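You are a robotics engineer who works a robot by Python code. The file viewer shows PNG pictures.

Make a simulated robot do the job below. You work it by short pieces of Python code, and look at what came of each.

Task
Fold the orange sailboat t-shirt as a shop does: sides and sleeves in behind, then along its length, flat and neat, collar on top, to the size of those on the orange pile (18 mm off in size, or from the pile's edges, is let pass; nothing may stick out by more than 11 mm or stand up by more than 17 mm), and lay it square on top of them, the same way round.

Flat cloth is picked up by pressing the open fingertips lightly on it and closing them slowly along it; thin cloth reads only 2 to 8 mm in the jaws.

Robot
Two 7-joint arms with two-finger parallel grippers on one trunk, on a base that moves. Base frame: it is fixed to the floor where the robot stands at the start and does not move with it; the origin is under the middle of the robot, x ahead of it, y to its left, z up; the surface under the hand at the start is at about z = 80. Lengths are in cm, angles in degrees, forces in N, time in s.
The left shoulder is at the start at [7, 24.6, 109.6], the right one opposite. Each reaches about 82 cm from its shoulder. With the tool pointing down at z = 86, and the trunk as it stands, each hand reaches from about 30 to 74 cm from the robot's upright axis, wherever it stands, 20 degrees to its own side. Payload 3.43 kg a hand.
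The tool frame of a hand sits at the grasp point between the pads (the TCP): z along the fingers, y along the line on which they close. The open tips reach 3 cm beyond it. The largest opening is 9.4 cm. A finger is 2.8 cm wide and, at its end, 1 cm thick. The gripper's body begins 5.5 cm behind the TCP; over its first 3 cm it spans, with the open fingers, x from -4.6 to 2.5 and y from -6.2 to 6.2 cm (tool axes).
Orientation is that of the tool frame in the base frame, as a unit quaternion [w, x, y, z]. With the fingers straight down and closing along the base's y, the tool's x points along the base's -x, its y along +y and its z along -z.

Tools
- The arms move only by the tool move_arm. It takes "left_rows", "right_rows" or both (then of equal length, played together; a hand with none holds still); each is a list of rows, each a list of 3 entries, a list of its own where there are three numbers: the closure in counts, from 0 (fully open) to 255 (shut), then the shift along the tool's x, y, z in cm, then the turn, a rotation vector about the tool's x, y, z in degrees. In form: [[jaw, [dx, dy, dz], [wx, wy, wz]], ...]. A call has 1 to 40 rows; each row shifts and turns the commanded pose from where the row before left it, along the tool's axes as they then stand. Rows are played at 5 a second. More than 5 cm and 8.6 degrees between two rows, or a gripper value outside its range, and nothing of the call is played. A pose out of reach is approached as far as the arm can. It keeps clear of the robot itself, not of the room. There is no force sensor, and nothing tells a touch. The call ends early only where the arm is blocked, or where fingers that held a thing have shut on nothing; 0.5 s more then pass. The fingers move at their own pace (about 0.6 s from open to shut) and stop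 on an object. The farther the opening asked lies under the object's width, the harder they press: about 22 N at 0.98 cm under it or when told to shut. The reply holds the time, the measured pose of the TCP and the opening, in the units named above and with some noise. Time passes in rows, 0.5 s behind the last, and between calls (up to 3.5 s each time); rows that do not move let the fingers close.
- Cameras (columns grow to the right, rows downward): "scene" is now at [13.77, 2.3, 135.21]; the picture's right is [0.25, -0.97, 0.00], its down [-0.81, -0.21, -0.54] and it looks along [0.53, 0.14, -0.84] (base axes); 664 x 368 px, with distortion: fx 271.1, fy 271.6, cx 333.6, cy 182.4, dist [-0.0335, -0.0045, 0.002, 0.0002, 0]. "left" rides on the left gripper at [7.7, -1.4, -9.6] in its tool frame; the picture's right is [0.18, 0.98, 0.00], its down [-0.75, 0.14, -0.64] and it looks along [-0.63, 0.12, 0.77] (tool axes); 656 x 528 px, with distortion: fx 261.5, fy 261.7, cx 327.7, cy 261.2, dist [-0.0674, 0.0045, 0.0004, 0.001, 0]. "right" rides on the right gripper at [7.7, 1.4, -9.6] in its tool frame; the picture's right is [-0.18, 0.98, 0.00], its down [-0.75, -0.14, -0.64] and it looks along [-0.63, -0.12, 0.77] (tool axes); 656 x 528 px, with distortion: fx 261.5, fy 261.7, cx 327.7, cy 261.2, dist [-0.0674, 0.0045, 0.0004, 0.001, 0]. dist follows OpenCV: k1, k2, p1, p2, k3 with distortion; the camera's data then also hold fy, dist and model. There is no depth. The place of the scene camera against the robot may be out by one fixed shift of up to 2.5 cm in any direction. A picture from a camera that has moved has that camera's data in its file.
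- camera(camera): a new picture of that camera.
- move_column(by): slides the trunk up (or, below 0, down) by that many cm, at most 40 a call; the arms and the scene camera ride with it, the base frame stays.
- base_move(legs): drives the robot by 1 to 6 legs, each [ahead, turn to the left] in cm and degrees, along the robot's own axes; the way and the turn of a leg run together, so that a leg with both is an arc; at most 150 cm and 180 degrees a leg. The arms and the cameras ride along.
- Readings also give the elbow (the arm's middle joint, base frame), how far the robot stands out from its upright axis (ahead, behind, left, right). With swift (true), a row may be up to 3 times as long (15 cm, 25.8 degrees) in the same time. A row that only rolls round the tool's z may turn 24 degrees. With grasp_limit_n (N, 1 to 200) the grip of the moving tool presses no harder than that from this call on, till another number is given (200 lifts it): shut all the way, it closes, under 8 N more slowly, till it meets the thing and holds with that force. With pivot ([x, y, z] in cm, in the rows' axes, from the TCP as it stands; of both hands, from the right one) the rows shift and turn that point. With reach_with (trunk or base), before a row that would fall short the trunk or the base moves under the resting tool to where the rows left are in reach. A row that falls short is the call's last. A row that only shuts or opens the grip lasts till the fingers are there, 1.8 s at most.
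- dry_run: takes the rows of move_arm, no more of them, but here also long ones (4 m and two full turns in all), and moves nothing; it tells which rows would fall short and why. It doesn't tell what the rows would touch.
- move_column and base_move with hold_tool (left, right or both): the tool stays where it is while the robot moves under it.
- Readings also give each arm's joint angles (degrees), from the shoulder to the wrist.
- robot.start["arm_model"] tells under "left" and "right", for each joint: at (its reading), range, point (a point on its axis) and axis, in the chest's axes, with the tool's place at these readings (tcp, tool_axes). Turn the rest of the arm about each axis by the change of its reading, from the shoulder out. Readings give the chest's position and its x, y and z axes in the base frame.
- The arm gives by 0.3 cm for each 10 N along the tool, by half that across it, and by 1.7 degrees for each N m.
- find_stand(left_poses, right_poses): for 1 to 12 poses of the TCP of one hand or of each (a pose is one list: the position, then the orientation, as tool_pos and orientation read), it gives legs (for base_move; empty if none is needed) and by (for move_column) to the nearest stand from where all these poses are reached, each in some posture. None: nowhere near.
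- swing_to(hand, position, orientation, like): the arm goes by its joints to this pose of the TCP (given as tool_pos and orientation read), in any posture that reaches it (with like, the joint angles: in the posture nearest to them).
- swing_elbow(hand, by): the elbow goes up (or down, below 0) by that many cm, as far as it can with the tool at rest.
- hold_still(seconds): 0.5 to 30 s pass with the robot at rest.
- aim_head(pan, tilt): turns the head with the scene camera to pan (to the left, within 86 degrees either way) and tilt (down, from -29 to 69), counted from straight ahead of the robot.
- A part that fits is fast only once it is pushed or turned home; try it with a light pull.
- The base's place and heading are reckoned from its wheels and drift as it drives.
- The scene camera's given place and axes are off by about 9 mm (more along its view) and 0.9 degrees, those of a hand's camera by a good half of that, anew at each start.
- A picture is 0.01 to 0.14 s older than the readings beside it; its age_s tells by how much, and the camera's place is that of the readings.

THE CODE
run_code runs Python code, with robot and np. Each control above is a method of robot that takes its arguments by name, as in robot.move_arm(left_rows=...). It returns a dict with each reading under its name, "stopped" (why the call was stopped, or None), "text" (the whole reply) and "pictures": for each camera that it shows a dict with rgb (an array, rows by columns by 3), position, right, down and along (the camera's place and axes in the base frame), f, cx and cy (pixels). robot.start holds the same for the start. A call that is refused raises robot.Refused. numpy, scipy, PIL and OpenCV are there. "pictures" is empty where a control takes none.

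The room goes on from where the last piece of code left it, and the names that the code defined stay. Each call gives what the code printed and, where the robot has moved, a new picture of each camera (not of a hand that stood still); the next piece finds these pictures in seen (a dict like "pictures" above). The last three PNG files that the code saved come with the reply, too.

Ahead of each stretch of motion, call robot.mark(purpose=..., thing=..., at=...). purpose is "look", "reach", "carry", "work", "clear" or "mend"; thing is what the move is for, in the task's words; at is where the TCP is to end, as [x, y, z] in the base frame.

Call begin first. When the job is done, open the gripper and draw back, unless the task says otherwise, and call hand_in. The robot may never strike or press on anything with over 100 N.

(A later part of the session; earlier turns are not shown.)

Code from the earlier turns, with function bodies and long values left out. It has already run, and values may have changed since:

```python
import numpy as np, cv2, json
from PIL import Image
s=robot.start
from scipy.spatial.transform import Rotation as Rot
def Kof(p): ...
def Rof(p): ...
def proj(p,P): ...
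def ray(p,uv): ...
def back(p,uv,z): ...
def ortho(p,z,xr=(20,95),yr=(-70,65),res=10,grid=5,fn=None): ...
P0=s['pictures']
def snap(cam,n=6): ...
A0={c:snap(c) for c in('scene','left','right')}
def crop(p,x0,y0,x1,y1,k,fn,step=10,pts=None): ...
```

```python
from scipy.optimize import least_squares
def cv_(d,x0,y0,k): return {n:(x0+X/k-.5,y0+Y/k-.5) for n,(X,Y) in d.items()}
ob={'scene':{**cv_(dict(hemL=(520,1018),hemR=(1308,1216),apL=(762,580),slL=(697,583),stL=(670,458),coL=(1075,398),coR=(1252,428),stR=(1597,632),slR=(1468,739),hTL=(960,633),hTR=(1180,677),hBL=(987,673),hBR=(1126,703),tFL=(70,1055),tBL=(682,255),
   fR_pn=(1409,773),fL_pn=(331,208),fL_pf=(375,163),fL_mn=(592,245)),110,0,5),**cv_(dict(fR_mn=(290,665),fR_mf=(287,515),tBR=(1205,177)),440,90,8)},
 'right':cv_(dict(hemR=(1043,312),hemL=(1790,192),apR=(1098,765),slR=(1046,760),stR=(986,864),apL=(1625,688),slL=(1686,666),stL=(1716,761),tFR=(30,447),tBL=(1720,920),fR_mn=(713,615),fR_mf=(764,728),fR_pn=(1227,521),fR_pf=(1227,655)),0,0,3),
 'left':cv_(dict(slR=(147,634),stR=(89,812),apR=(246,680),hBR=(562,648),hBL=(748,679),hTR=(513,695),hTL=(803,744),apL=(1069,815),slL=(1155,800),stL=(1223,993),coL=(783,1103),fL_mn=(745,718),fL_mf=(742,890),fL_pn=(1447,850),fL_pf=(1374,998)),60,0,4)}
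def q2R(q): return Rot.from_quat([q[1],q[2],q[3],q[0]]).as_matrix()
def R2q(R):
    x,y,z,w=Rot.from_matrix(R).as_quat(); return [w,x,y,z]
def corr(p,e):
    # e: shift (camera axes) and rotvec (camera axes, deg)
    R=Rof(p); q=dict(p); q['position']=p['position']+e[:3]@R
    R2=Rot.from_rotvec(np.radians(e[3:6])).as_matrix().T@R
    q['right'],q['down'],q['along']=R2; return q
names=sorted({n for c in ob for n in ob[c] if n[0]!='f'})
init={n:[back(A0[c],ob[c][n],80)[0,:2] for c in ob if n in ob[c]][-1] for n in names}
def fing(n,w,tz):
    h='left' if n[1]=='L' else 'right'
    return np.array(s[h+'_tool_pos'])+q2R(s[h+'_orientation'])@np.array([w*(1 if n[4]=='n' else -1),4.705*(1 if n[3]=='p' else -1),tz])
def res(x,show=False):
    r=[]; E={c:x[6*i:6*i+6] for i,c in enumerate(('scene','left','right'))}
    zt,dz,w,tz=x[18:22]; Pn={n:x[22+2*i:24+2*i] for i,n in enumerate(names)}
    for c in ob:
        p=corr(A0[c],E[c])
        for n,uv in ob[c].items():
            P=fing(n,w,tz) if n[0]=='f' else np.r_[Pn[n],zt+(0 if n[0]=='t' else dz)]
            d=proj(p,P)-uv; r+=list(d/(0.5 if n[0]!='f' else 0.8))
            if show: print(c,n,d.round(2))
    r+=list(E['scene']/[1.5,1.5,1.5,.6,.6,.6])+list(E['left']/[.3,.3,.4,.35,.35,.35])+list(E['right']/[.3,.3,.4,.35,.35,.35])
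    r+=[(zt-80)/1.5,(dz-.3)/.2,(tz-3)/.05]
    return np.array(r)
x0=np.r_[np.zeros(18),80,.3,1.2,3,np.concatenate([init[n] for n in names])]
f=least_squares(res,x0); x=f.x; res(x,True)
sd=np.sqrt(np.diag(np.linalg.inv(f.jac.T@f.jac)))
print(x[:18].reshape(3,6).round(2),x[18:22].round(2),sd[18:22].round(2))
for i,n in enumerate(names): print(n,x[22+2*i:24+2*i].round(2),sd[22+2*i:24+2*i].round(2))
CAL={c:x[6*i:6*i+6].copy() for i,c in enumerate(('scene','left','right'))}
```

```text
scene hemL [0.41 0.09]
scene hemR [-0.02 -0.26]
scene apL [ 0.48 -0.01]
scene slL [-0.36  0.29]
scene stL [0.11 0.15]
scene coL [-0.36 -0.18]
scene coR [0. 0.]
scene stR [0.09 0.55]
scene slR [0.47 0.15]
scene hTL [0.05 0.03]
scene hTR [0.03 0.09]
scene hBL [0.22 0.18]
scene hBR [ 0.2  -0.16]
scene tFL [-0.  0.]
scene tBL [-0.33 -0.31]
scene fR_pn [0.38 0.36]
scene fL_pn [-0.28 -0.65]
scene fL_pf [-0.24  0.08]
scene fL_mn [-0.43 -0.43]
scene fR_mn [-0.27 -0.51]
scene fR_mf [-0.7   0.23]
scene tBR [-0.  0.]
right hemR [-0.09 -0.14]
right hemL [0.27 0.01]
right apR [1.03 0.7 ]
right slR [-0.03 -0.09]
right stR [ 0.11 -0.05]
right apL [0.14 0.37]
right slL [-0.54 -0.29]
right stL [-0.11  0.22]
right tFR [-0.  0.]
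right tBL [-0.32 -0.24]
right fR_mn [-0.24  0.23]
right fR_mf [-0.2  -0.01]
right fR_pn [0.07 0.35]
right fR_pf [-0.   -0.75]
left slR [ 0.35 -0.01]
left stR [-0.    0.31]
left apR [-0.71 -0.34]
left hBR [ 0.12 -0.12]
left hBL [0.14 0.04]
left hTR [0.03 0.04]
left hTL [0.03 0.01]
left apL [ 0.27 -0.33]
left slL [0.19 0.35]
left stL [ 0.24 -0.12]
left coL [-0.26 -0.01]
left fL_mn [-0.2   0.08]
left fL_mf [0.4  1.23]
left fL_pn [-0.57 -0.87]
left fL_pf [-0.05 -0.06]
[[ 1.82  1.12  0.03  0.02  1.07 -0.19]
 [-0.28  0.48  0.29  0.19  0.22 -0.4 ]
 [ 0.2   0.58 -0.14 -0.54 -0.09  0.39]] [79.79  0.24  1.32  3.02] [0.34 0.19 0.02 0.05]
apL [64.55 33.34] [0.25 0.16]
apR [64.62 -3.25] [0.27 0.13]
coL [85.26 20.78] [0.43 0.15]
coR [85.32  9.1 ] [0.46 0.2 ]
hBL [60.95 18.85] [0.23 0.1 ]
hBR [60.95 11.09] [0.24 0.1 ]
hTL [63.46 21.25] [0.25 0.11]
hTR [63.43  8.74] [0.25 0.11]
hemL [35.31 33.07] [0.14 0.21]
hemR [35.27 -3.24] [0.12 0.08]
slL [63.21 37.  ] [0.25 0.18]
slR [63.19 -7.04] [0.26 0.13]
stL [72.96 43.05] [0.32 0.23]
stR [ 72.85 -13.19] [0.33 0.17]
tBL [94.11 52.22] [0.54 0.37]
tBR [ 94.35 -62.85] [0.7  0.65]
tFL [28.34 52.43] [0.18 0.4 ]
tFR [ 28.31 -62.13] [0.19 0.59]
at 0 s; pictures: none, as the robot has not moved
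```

```python
def C(p,c): return corr(p,CAL[c])
S,Lc,Rc=C(A0['scene'],'scene'),C(A0['left'],'left'),C(A0['right'],'right')
def uv(X,Y,x0,y0,k): return (x0+X/k-.5,y0+Y/k-.5)
def tri(obs):
    A=np.zeros((3,3));b=np.zeros(3)
    for p,u in obs:
        d=ray(p,u)[0];M=np.eye(3)-np.outer(d,d);A+=M;b+=M@p['position']
    P=np.linalg.solve(A,b); return P,[np.round(proj(p,P)-u,1) for p,u in obs]
print('shoulder top',tri([(S,uv(1445,885,440,90,8)),(Rc,uv(361,817,0,0,3))]))
print('second',tri([(S,uv(1398,965,440,90,8)),(Rc,uv(371,800,0,0,3))]))
print('third',tri([(S,uv(1303,993,440,90,8)),(Rc,uv(398,778,0,0,3))]))
print('collar',tri([(S,uv(1435,783,440,90,8)),(Rc,uv(388,868,0,0,3))]))
for z in(83,84,85,86):
    a=back(S,[uv(1280,497,440,90,8),uv(1435,783,440,90,8),uv(645,630,440,90,8)],z); print(z,np.linalg.norm(a[0]-a[1]),np.linalg.norm(a[1]-a[2]))
print('wall right',back(Rc,[uv(380,20,0,0,3),uv(490,278,0,0,3)],0))
print('scene floor',back(S,[uv(1512,940,0,0,3),uv(1512,1100,0,0,3),uv(722,848,0,0,3),uv(672,828,0,0,3),uv(620,965,0,0,3)],0))
for z in (5,15,25): print('base',back(Rc,[uv(930,125,0,0,3),uv(1120,82,0,0,3),uv(765,5,0,0,3)],z).round(1))
ortho(S,84.5,(45,85),(-62,-22),25,2,'a.png');ortho(S,80,(45,85),(-62,-22),25,2,'b.png');
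```

```text
shoulder top (array([ 53.69152221, -51.84985677,  87.75346958]), [array([-3.1,  2. ]), array([-1.8,  2.9])])
second (array([ 56.18167557, -56.99026582,  81.62373366]), [array([-0.7,  0.5]), array([-0.4,  0.7])])
third (array([ 56.07979468, -55.88449494,  79.46313652]), [array([-0.8,  0.5]), array([-0.5,  0.8])])
collar (array([ 60.33338957, -56.52872135,  84.88181577]), [array([-0.9,  0.8]), array([-0.4,  1. ])])
83 11.070825224999764 23.962902926079224
84 10.856177218500612 23.498295343674215
85 10.641529212001464 23.033687761269203
86 10.426881205502314 22.569080178864187
wall right [[-1.07325279e+00 -7.32358175e+01  0.00000000e+00]
 [ 2.81861385e+01 -7.43520602e+01 -1.42108547e-14]]
scene floor [[ 49.15111098 -74.29363872   0.        ]
 [ 27.26965379 -73.01730215   0.        ]
 [ 31.91812343  48.71371877   0.        ]
 [ 32.70285312  57.84282491   0.        ]
 [ 12.35665876  56.37962033   0.        ]]
base [[ 25.  -10.6   5. ]
 [ 25.   12.1   5. ]
 [ 10.1 -26.2   5. ]]
base [[ 25.3 -10.1  15. ]
 [ 25.3  10.6  15. ]
 [ 11.6 -24.4  15. ]]
base [[ 25.5  -9.6  25. ]
 [ 25.5   9.2  25. ]
 [ 13.2 -22.6  25. ]]
at 0 s; pictures: a.png, b.png
```

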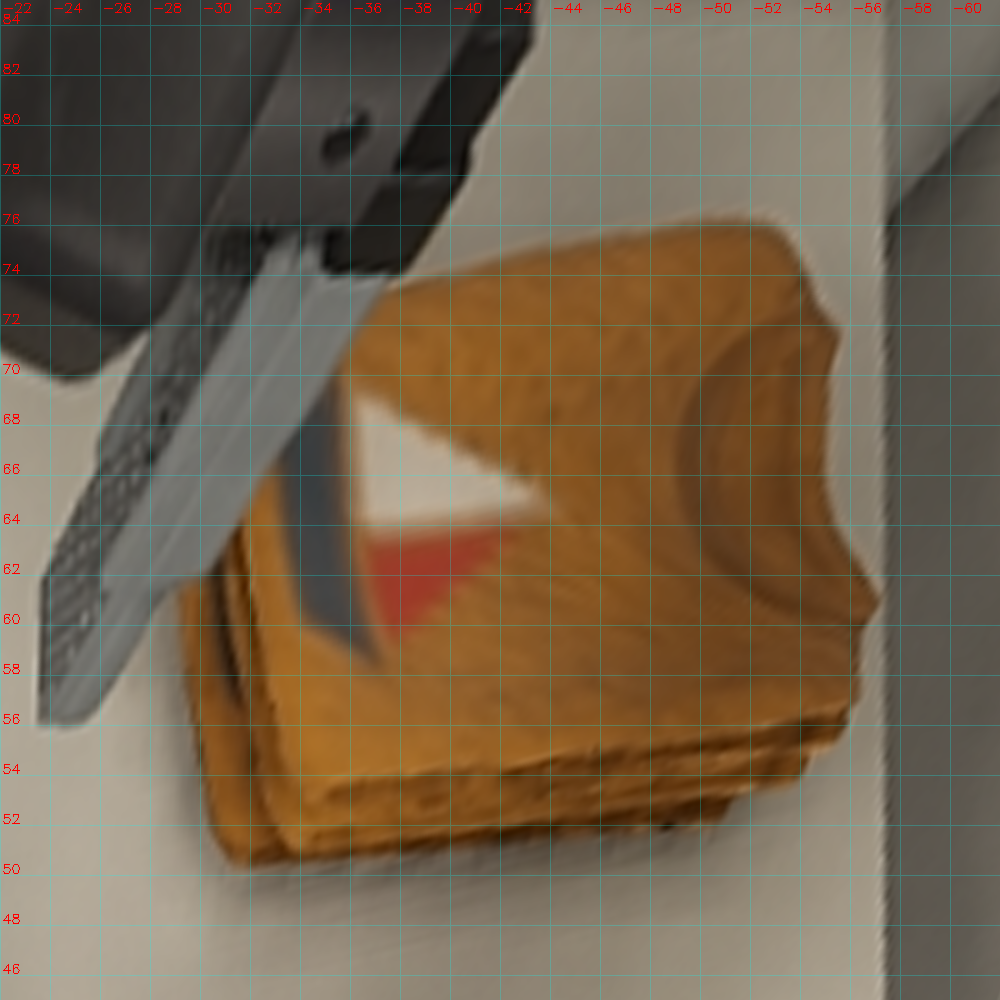

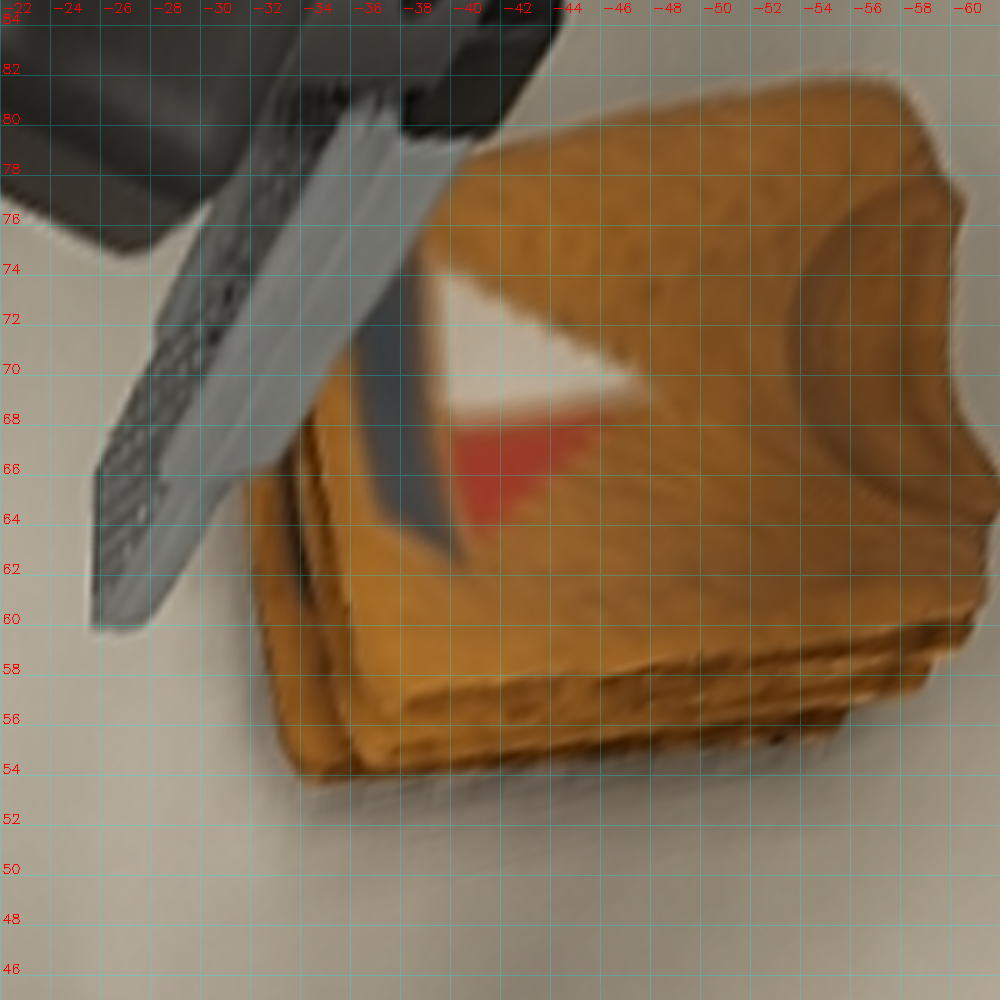

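```python
import os; print(os.cpu_count())
AM=s['arm_model']
def fk(h,q):
    m=AM[h]; R=np.eye(3); t=np.zeros(3); pts=[]
    for i in range(7):
        p=np.array(m['point'][i]); a=np.array(m['axis'][i]); a=a/np.linalg.norm(a)
        pts.append(R@p+t)
        Ri=Rot.from_rotvec(a*np.radians(q[i]-m['at'][i])).as_matrix()
        t=t+R@(p-Ri@p); R=R@Ri
    return R@np.array(m['tcp'])+t, R@np.array(m['tool_axes']).T, np.array(pts)
def Rz(a): return Rot.from_euler('z',a,degrees=True).as_matrix()
def Rax(ax,a): ax=np.array(ax,float); return Rot.from_rotvec(ax/np.linalg.norm(ax)*np.radians(a)).as_matrix()
RD=np.diag([-1.,1,-1])
def ik(h,P,R,stand,q0,w=0.002):
    cx,cy,hd,cz=stand; B=Rz(hd); c=np.array([cx,cy,cz])
    p=B.T@(np.array(P)-c); Rt=B.T@R; rg=np.array(AM[h]['range'])
    def f(q):
        a,b,_=fk(h,q); return np.r_[a-p,20*Rot.from_matrix(b@Rt.T).as_rotvec(),w*(q-q0)]
    r=least_squares(f,np.clip(q0,rg[:,0]+2.1,rg[:,1]-2.1),bounds=(rg[:,0]+2,rg[:,1]-2),max_nfev=60)
    a,b,pts=fk(h,r.x)
    return r.x,np.linalg.norm(r.fun[:6]),pts@B.T+c
for h in('left','right'):
    a,b,pts=fk(h,AM[h]['at']); print(np.linalg.norm(np.diff(pts,axis=0),axis=1))
qL0=np.array(AM['left']['at']);qR0=np.array(AM['right']['at'])
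def segd(a,b,c,d):
    t=np.linspace(0,1,15)[:,None]; return np.min(np.linalg.norm((a+t*(b-a))[:,None]-(c+t*(d-c))[None],axis=2))
def armd(pl,Pl,pr,Pr):
    A=[pl[1],pl[3],pl[5],Pl];B=[pr[1],pr[3],pr[5],Pr]
    return min(segd(A[i],A[i+1],B[j],B[j+1]) for i in range(3) for j in range(3))
for stand in[(8,0,0,109.6),(12,0,0,109.6),(12,0,-5,109.6),(12,3,-8,109.6),(13,2,-5,114)]:
  for tilt in(0,12,25):
    Pl=np.array([81,4.6,83]);Pr=np.array([37,4.6,83])
    ql,el,pl=ik('left',Pl,Rax([0,1,0],-tilt)@RD,stand,qL0); qr,er,pr=ik('right',Pr,RD,stand,qR0)
    print(stand,tilt,'L',ql.round(),round(el,2),pl[3].round(),'R',qr.round(),round(er,2),pr[3].round(),'d',round(armd(pl,Pl,pr,Pr),1))
print(robot.find_stand(left_poses=[[81,4.6,83,0,0,1,0]],right_poses=[[37,4.6,83,0,0,1,0]])['text'])
```

```text
2
[ 6.93        8.68353615 20.48213612 11.10672769 22.73991425  5.5       ]
[ 6.92        8.68533246 20.47880856 11.10172509 22.7433155   5.50003636]
(8, 0, 0, 109.6) 0 L [ 87. -13.  42.  11. -20. -83.  44.] 4.93 [ 43.  16. 106.] R [120.  -1.  59. 118. -57. -59. 120.] 0.0 [ 41. -22. 123.] d 13.5
(8, 0, 0, 109.6) 12 L [ 86. -13.  49.  11. -35. -75.  44.] 2.27 [ 42.  16. 106.] R [120.  -1.  59. 118. -57. -59. 120.] 0.0 [ 41. -22. 123.] d 13.0
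(8, 0, 0, 109.6) 25 L [ 93. -10.  37.  27. -37. -58.  50.] 0.0 [ 43.  18. 109.] R [120.  -1.  59. 118. -57. -59. 120.] 0.0 [ 41. -22. 123.] d 15.7
(12, 0, 0, 109.6) 0 L [ 87. -14.  46.  11. -22. -90.  48.] 2.14 [ 46.  16. 106.] R [122.  -4.  61. 123. -60. -57. 128.] 0.0 [ 44. -20. 123.] d 14.4
(12, 0, 0, 109.6) 12 L [ 94.  -9.  41.  29. -29. -73.  51.] 0.0 [ 47.  18. 109.] R [122.  -4.  61. 123. -60. -57. 128.] 0.0 [ 44. -20. 123.] d 17.3
(12, 0, 0, 109.6) 25 L [104.  -2.  40.  54. -52. -51.  65.] 0.0 [ 48.  22. 114.] R [122.  -4.  61. 123. -60. -57. 128.] 0.0 [ 44. -20. 123.] d 20.9
(12, 0, -5, 109.6) 0 L [ 87.  -9.  43.  11. -16. -94.  50.] 0.52 [ 49.  15. 106.] R [122.  -8.  62. 120. -57. -56. 122.] 0.0 [ 42. -21. 124.] d 14.5
(12, 0, -5, 109.6) 12 L [101.   3.  42.  46. -36. -67.  57.] 0.0 [ 50.  21. 113.] R [122.  -8.  62. 120. -57. -56. 122.] 0.0 [ 42. -21. 124.] d 19.9
(12, 0, -5, 109.6) 25 L [107.   7.  39.  64. -60. -49.  71.] 0.0 [ 50.  23. 116.] R [122.  -8.  62. 120. -57. -56. 122.] 0.0 [ 42. -21. 124.] d 21.7
(12, 3, -8, 109.6) 0 L [ 87.  -8.  43.  11. -16. -94.  52.] 0.27 [ 49.  16. 106.] R [119.  -3.  62. 123. -61. -60. 122.] 0.0 [ 42. -22. 122.] d 16.2
(12, 3, -8, 109.6) 12 L [102.   3.  42.  48. -37. -67.  60.] 0.0 [ 51.  22. 113.] R [119.  -3.  62. 123. -61. -60. 122.] 0.0 [ 42. -22. 122.] d 21.7
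(12, 3, -8, 109.6) 25 L [107.   7.  39.  65. -60. -50.  75.] 0.0 [ 51.  24. 116.] R [119.  -3.  62. 123. -61. -60. 122.] 0.0 [ 42. -22. 122.] d 23.3
(13, 2, -5, 114) 0 L [ 83. -11.  42.  11. -19. -88.  49.] 0.81 [ 49.  16. 109.] R [109.  -4.  59. 122. -72. -62. 132.] 0.0 [ 46. -21. 122.] d 16.9
(13, 2, -5, 114) 12 L [ 96.  -1.  40.  43. -37. -63.  57.] 0.0 [ 51.  21. 115.] R [109.  -4.  59. 122. -72. -62. 132.] 0.0 [ 46. -21. 122.] d 22.2
(13, 2, -5, 114) 25 L [102.   2.  37.  61. -62. -46.  74.] 0.0 [ 51.  23. 118.] R [109.  -4.  59. 122. -72. -62. 132.] 0.0 [ 46. -21. 122.] d 24.1
legs: [[0.0, 45.0], [21.21, 0.0], [0.0, -105.0]]
by: 10.0
at 0 s; pictures: scene
```

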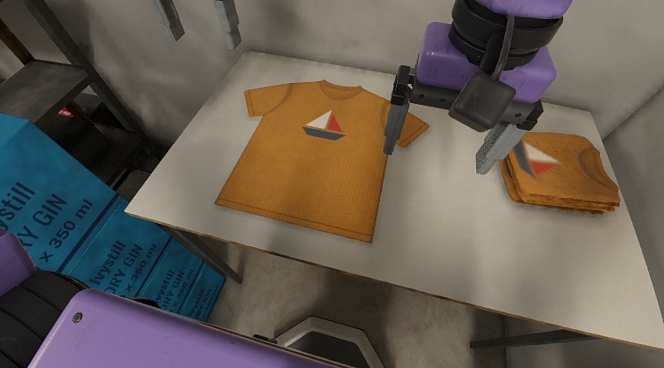

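```python
print(back(S,[uv(600,965,0,0,3),uv(830,1040,0,0,3),uv(270,868,0,0,3),uv(1000,1100,0,0,3)],80).round(1))
def chain(h,poses,stand,q0,show=True):
    out=[];q=q0
    for P,R in poses:
        q,e,pts=ik(h,P,R,stand,q); out.append((q,e,pts,np.array(P)))
        if show: print(h,np.round(P),q.round(),round(e,2),'elbow',pts[3].round())
    return out
def ori(yaw,tx=0,ty=0):
    # tool down, yawed about base z; tx: turn about the tool's x; ty: about the tool's y
    return Rz(yaw)@RD@Rax([1,0,0],tx)@Rax([0,1,0],ty)
print(ori(0,0,-12)[:,2],ori(98,-45)[:,2],ori(98,45)[:,2])
stand=(13,0,-4,109.6)
Ls=[([81,4.6,83],ori(0,0,-12)),([78,12,100],ori(20,0,-12)),([76,20,115],ori(55,25,-12)),([80,24,121],ori(98,55,-12)),([65,22,103],ori(98,50,-12)),([46,20,83],ori(98,40,-12))]
Rs=[([37,4.6,83],ori(0)),([42,-3,100],ori(20)),([55,-15,115],ori(55,25)),([86,-20,121],ori(98,55)),([71,-22,103],ori(98,50)),([52,-24,83],ori(98,40))]
a=chain('left',Ls,stand,qL0);b=chain('right',Rs,stand,qR0)
print([round(armd(x[2],x[3],y[2],y[3]),1) for x,y in zip(a,b)])
```

```text
[[12.6 24.2 80. ]
 [12.5  9.4 80. ]
 [11.8 48.  80. ]
 [12.1 -0.9 80. ]]
[ 0.20791169  0.         -0.9781476 ] [-0.70022527 -0.09841024 -0.70710678] [ 0.70022527  0.09841024 -0.70710678]
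left [81.  5. 83.] [102.   2.  43.  49. -37. -66.  58.] 0.0 elbow [ 50.  21. 113.]
left [ 78  12 100] [128.  13.  38.  68. -26. -80.  80.] 0.0 elbow [ 46.  27. 125.]
left [ 76  20 115] [154.  26.  28.  83. -24. -69. 105.] 0.0 elbow [ 36.  34. 133.]
left [ 80  24 121] [164.  -4.   1.  87. -32. -38. 149.] 0.0 elbow [ 32.  21. 137.]
left [ 65  22 103] [168. -21.   1. 123. -47. -13. 170.] 3.82 elbow [ 29.  13. 135.]
left [46 20 83] [160. -21.  14. 142. -37.  -8. 170.] 9.24 elbow [ 33.  12. 134.]
right [37.  5. 83.] [123.  -8.  62. 121. -58. -56. 125.] 0.0 elbow [ 43. -20. 124.]
right [ 42  -3 100] [131.  23.  76. 126. -31. -86.  94.] 0.0 elbow [ 39. -35. 127.]
right [ 55 -15 115] [ 139.   35.   78.  111.  -29. -122.   53.] 0.0 elbow [ 34. -41. 128.]
right [ 86 -20 121] [118.  26.  81.  60. -76. -65. -44.] 0.0 elbow [ 42. -37. 122.]
right [ 71 -22 103] [ 112.   56.   74.  115. -101.  -65.  -14.] 0.0 elbow [ 34. -49. 116.]
right [ 52 -24  83] [ 100.   75.   51.  142. -135.  -64.    4.] 1.38 elbow [ 26. -53. 109.]
[np.float64(20.4), np.float64(28.3), np.float64(36.5), np.float64(40.5), np.float64(40.4), np.float64(41.3)]
at 0 s; pictures: none, as the robot has not moved
```

```python
def ikm(h,P,R,stand,n=8,seed=0):
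    rng=np.random.default_rng(seed); q0=np.array(AM[h]['at']); sols=[]
    for i in range(n):
        qi=q0+rng.normal(0,1,7)*[25,30,25,15,35,25,40]*(i>0)
        q,e,pts=ik(h,P,R,stand,qi)
        rg=np.array(AM[h]['range']); m=np.min(np.minimum(q-rg[:,0],rg[:,1]-q))
        sols.append((e,-m,q,pts))
    good=[x for x in sols if x[0]<.1]
    return min(good,key=lambda x:x[1]) if good else min(sols,key=lambda x:x[0])
for cz in(109.6,118,125):
  for t in(0,20,35):
    for h,P in(('left',[46,20,83]),('right',[52,-24,83])):
        e,m,q,pts=ikm(h,P,ori(98,t),(13,0,-4,cz),6); print(cz,t,h,round(e,2),round(-m),q.round(),pts[3].round())
```

```text
109.6 0 left 0.34 2 [154. -11.   4. 142.  41. -17.  79.] [ 36.  17. 134.]
109.6 0 right 0.0 20 [114.  56.  50. 124. -67. -78. -16.] [ 34. -49. 115.]
109.6 20 left 4.57 2 [151. -11.  10. 142.  64.   6.  50.] [ 38.  17. 133.]
109.6 20 right 0.0 7 [ 128.   59.   32.  137. -100.  -60.   -4.] [ 31. -50. 118.]
109.6 35 left 6.89 2 [143. -17.  20. 142.  44.  36.  68.] [ 40.  14. 130.]
109.6 35 right 0.7 2 [ 139.   43.   13.  142. -140.  -45.   31.] [ 33. -45. 124.]
118 0 left 0.0 8 [133.  -3.   4. 136.  18.   3.  88.] [ 45.  21. 136.]
118 0 right 0.0 26 [109.  46.  39. 118. -79. -61. -18.] [ 38. -46. 123.]
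118 20 left 0.89 2 [127.   2.   9. 142.  14.  41.  72.] [ 46.  23. 133.]
118 20 right 0.0 15 [ 118.   45.   25.  129. -122.  -46.   11.] [ 37. -46. 125.]
118 35 left 1.84 2 [118. -11.  11. 142.   5.  70.  78.] [ 48.  16. 129.]
118 35 right 0.01 10 [ 114.   49.   22.  134. -153.  -54.   36.] [ 36. -47. 123.]
125 0 left 0.0 18 [117.  -1.   4. 126.  14.  11.  85.] [ 49.  21. 135.]
125 0 right 0.0 34 [102.  37.  34. 110. -86. -47. -18.] [ 41. -43. 128.]
125 20 left 0.01 11 [112.  -6.   6. 133.   2.  48.  84.] [ 49.  19. 133.]
125 20 right 0.0 24 [ 104.   39.   26.  120. -136.  -43.   22.] [ 40. -44. 128.]
125 35 left 0.0 10 [104. -12.   6. 134.  -3.  76.  80.] [ 49.  16. 129.]
125 35 right 0.02 2 [  95.   48.   30.  123. -162.  -55.   39.] [ 37. -47. 124.]
at 0 s; pictures: none, as the robot has not moved
```

```python
robot.mark(purpose="reach",thing="orange sailboat t-shirt",at=[81,4.6,83])
r=robot.base_move(legs=[[13.3,-4]]); print(r['text'])
A1={c:snap(c) for c in('scene','left','right')}
for c,fn in zip(A1,('a.png','b.png','c.png')): ortho(C(A1[c],c),80,fn=fn)
```

```text
time: 2.0
left_tool_pos: [64.87, 26.98, 113.59]
left_orientation: [0.001, 0.034, 0.999, 0.0]
left_width: 9.41
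left_joint angles: [151.0, 45.6, 43.3, 88.1, -12.9, -117.5, 66.8]
left_elbow: [35.4, 42.1, 127.6]
right_tool_pos: [47.7, -9.2, 113.49]
right_orientation: [0.002, 0.034, 0.999, 0.0]
right_width: 9.41
right_joint angles: [150.1, 30.4, 68.3, 110.5, -5.7, -105.1, 101.5]
right_elbow: [31.5, -38.6, 132.0]
trunk travel left (down, up): [-67.6, 16.4]
robot x, y, heading: [13.05, -0.3, -3.7]
stands out: [56.0, 27.0, 52.0, 44.0]
chest position: [12.95, -0.37, 109.63]
chest axes: [[0.9977, -0.0684, 0.0007], [0.0684, 0.9977, -0.0001], [-0.0007, 0.0002, 1.0]]
head pan, tilt: [14.7, 57.1]
at 2 s; pictures: scene, right, left, a.png, b.png, c.png
```

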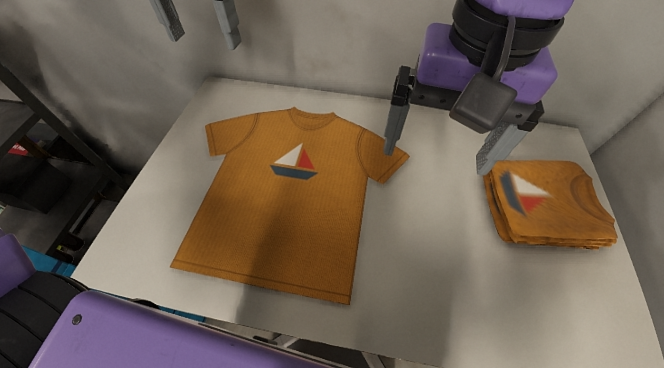

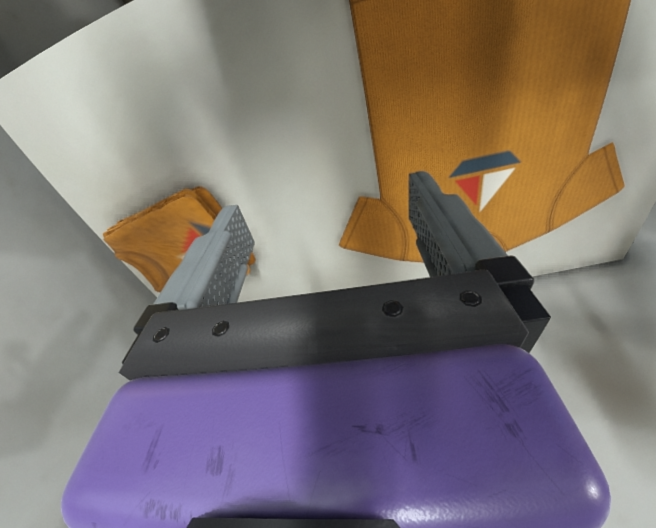

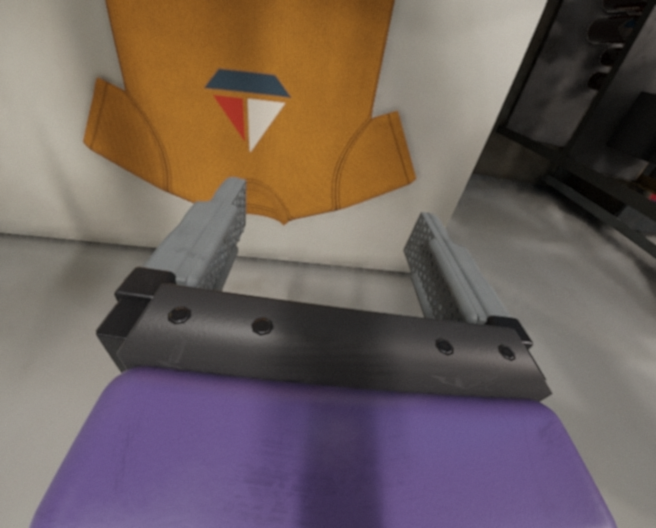

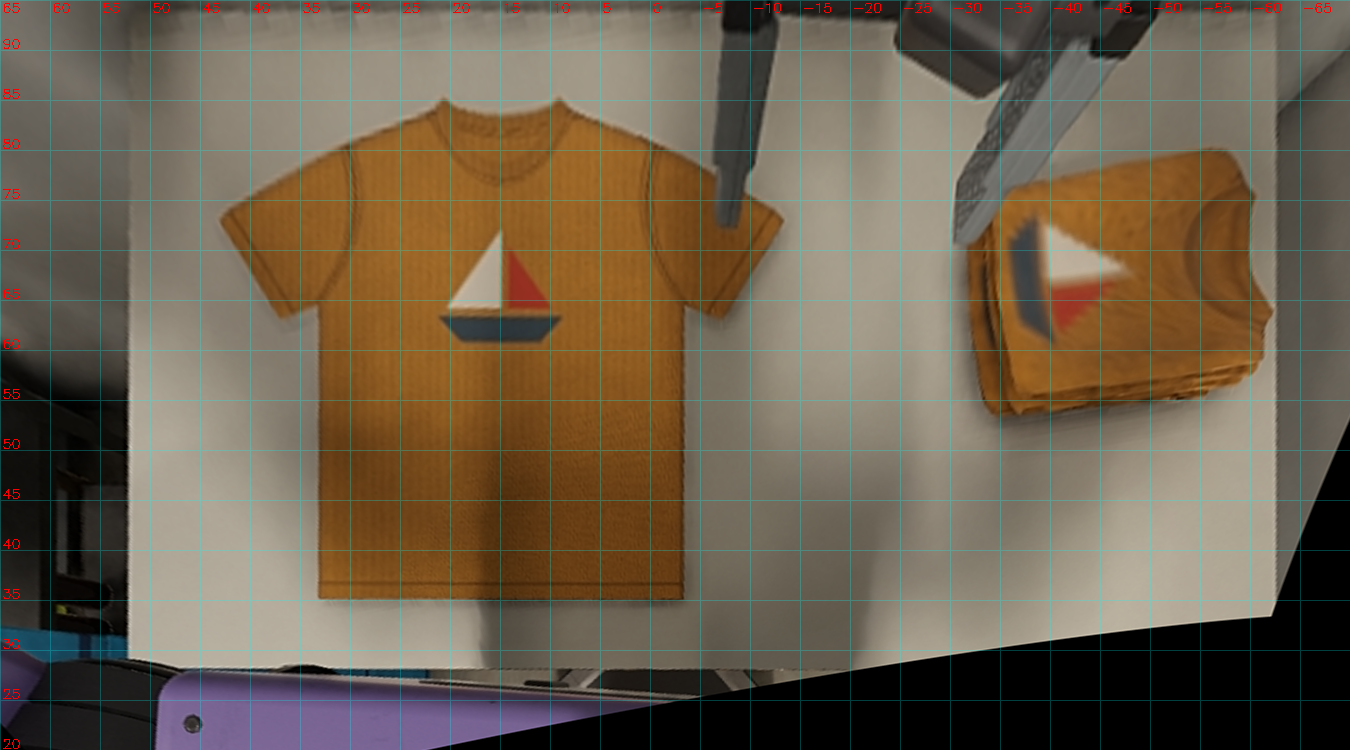

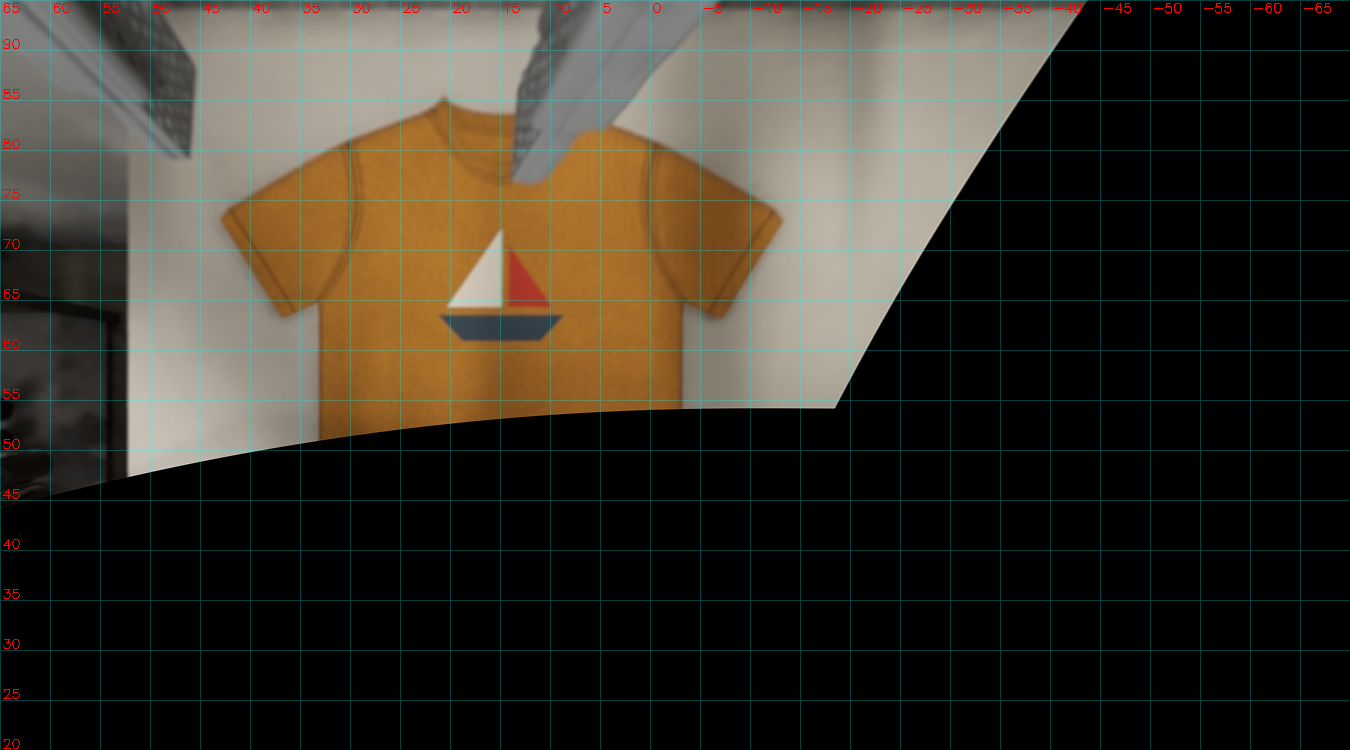

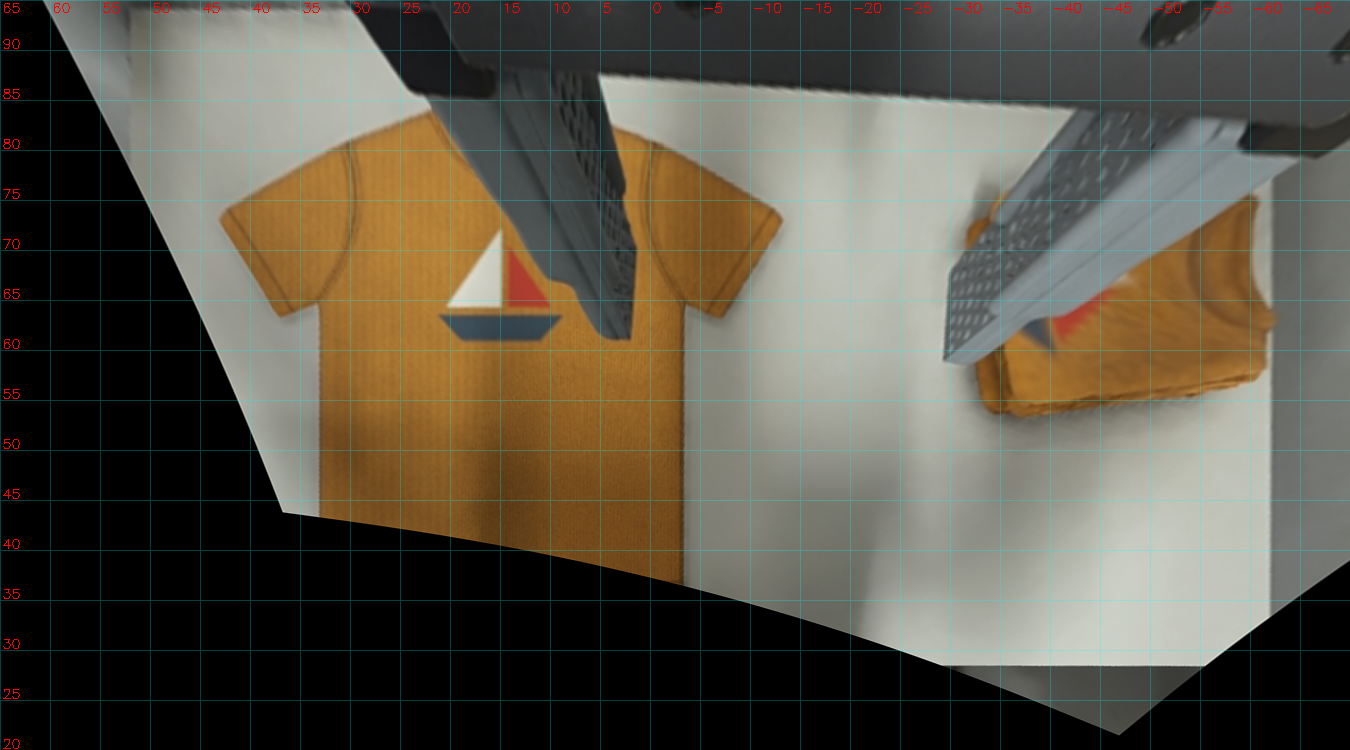

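```python
crop(A1['scene'],470,140,640,265,10,'a.png')
crop(A1['right'],90,170,270,310,10,'b.png')
```

```text
at 2 s; pictures: a.png, b.png
```

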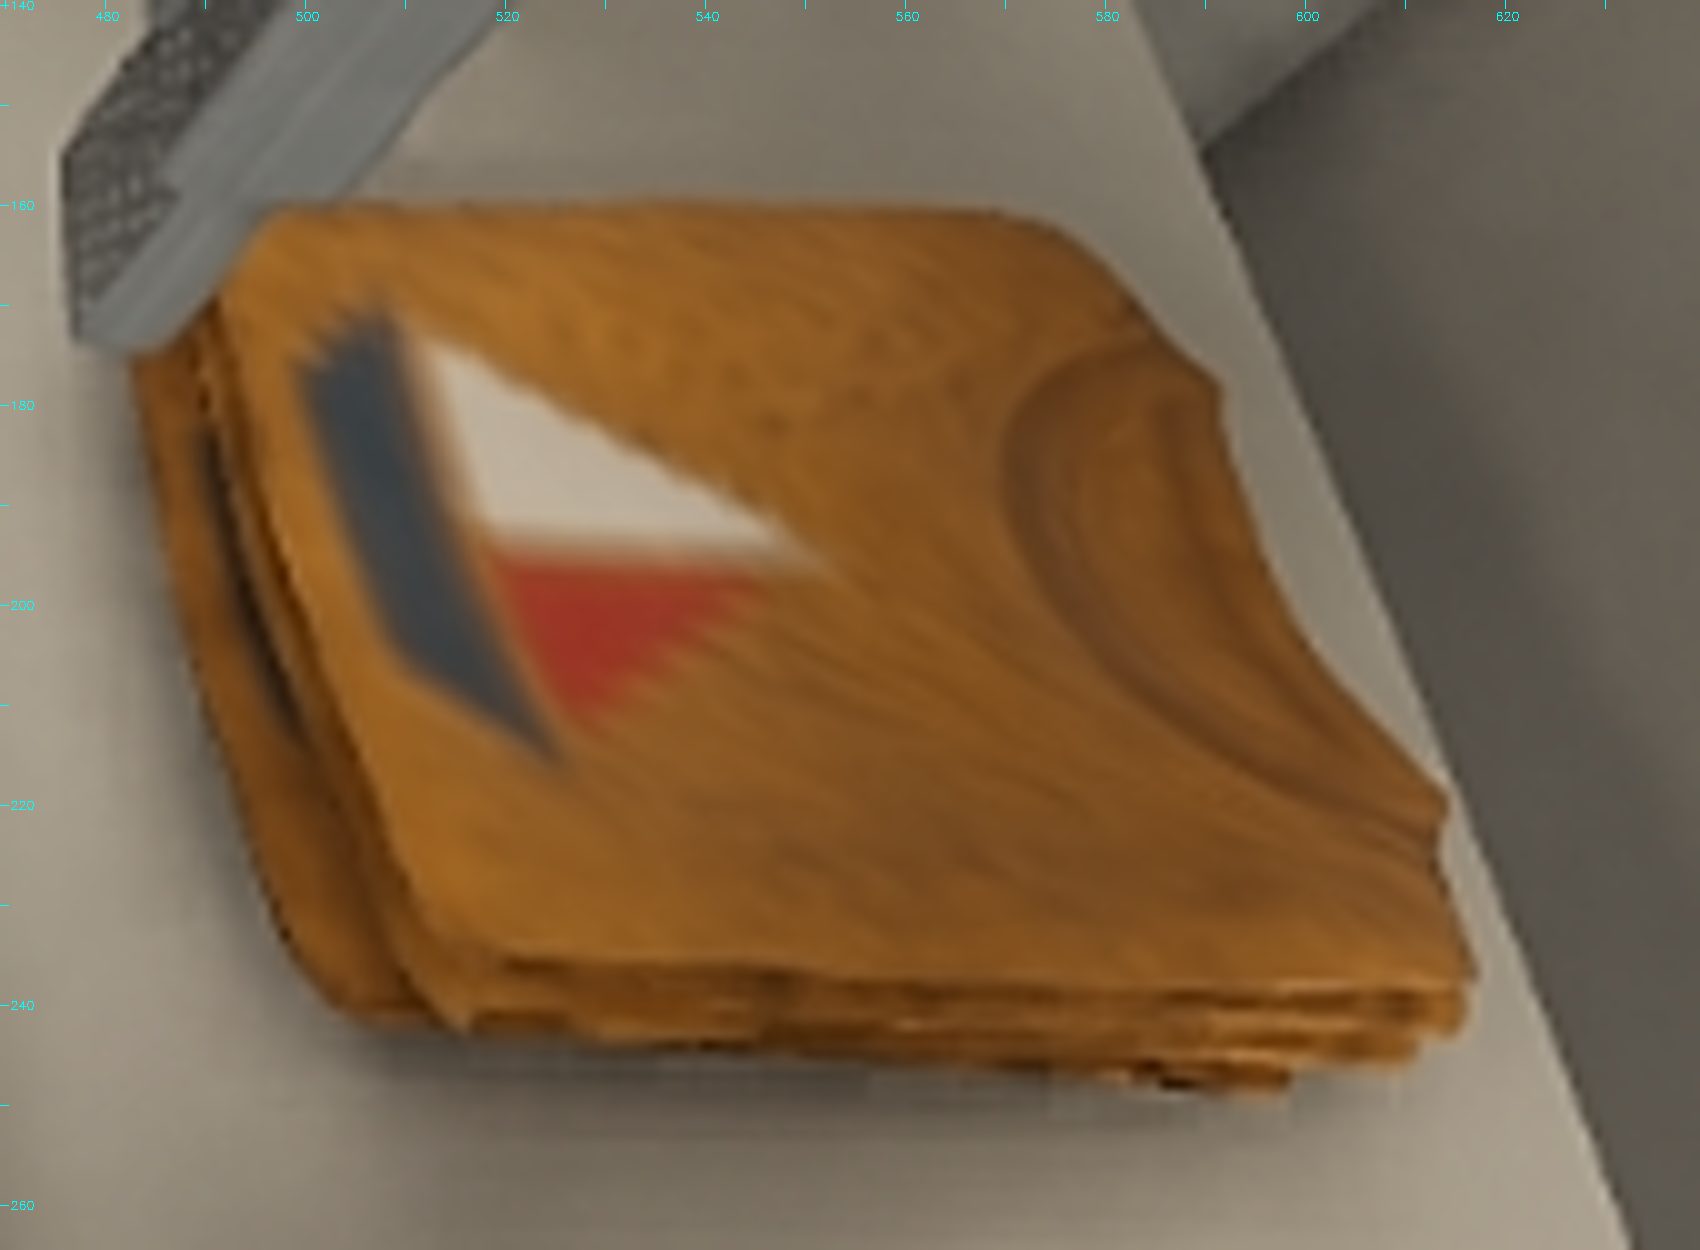

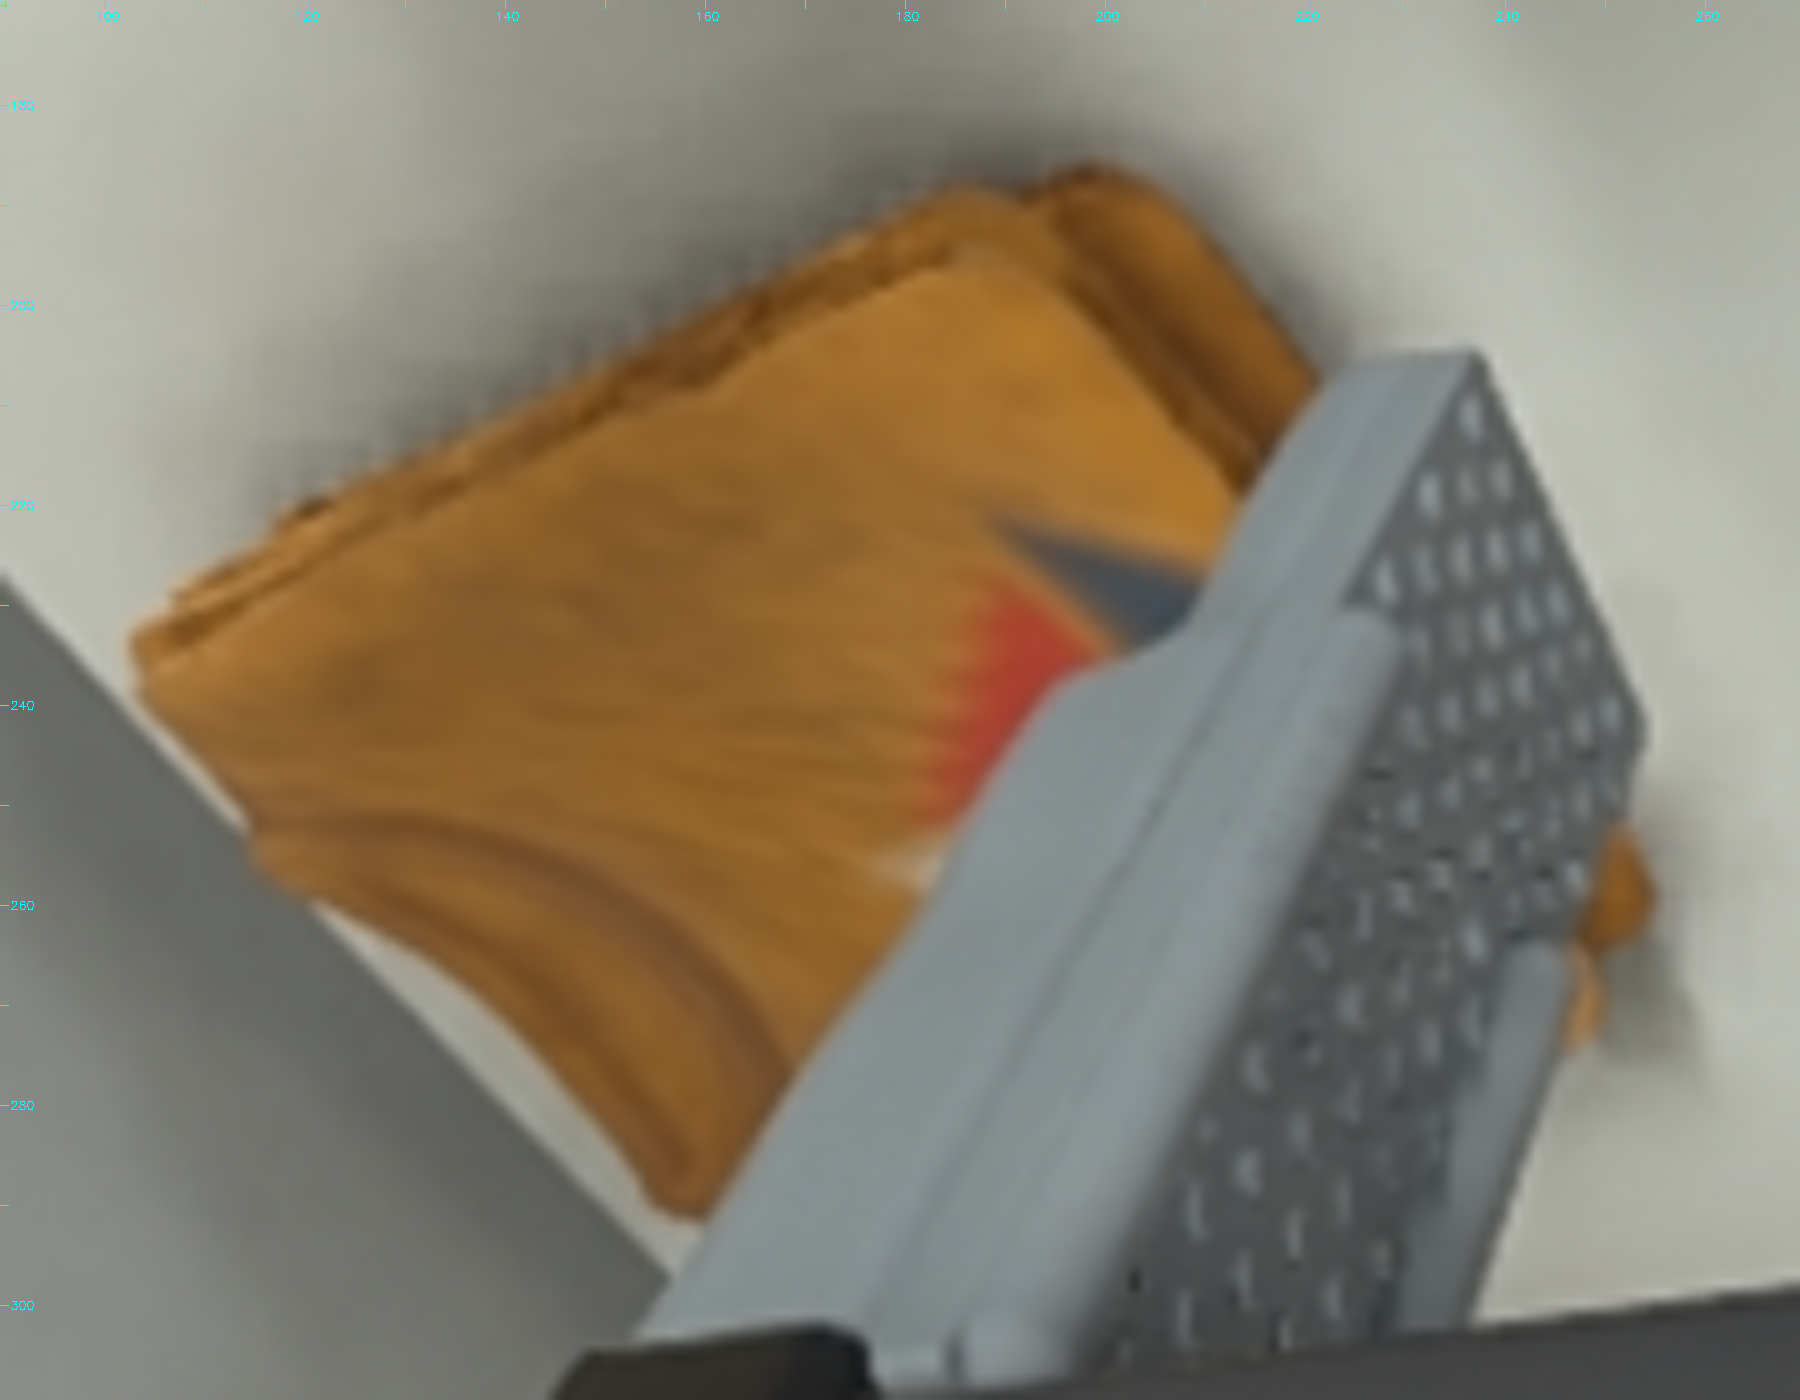

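```python
S1,R1=C(A1['scene'],'scene'),C(A1['right'],'right')
a0=lambda X,Y:(S,uv(X,Y,440,90,8)); a1=lambda X,Y:(S1,uv(X,Y,470,140,10)); b1=lambda X,Y:(R1,uv(X,Y,90,170,10)); b0=lambda X,Y:(Rc,uv(X,Y,0,0,3))
for n,o in dict(collarNear=[a0(1435,783),a1(1452,802),b1(248,855),b0(388,868)],collarFar=[a0(1280,497),a1(1224,387),b1(660,1218)],hullTip=[a0(768,706),a1(570,770),b1(980,517)],red=[a0(778,688),a1(585,738),b1(985,565)],hullB=[a0(645,630),a1(395,655)],sail=[a0(970,592),a1(830,572),b1(865,868)],
  sh=[a0(1445,885),a1(1478,975),b1(135,690)],sh2=[a0(1438,930),a1(1462,1032),b1(128,640)],sh3=[a0(1398,965),a1(1415,1058),b1(170,600)],sh4=[a0(1303,993),a1(1290,1090),b1(272,527)],crease=[a0(715,835),a1(505,962),b1(950,255)]).items():
    P,e=tri(o); print(n,P.round(2),np.abs(e).max())
ortho(S1,83.3,(45,85),(-62,-22),25,2,'a.png');ortho(R1,83.3,(45,85),(-62,-22),25,2,'b.png');
```

```text
collarNear [ 60.19 -56.37  85.02] 1.1
collarFar [ 71.85 -55.95  84.16] 0.8
hullTip [ 56.96 -36.2   85.93] 0.7
red [ 57.92 -36.82  85.71] 0.7
hullB [ 59.18 -33.28  85.61] 0.1
sail [ 63.4 -43.4  85.5] 0.7
sh [ 55.83 -54.67  85.81] 1.6
sh2 [ 55.33 -55.44  84.46] 1.4
sh3 [ 55.62 -56.3   82.36] 1.0
sh4 [ 55.59 -55.33  80.15] 1.1
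crease [ 52.95 -34.78  84.77] 1.4
at 2 s; pictures: a.png, b.png
```

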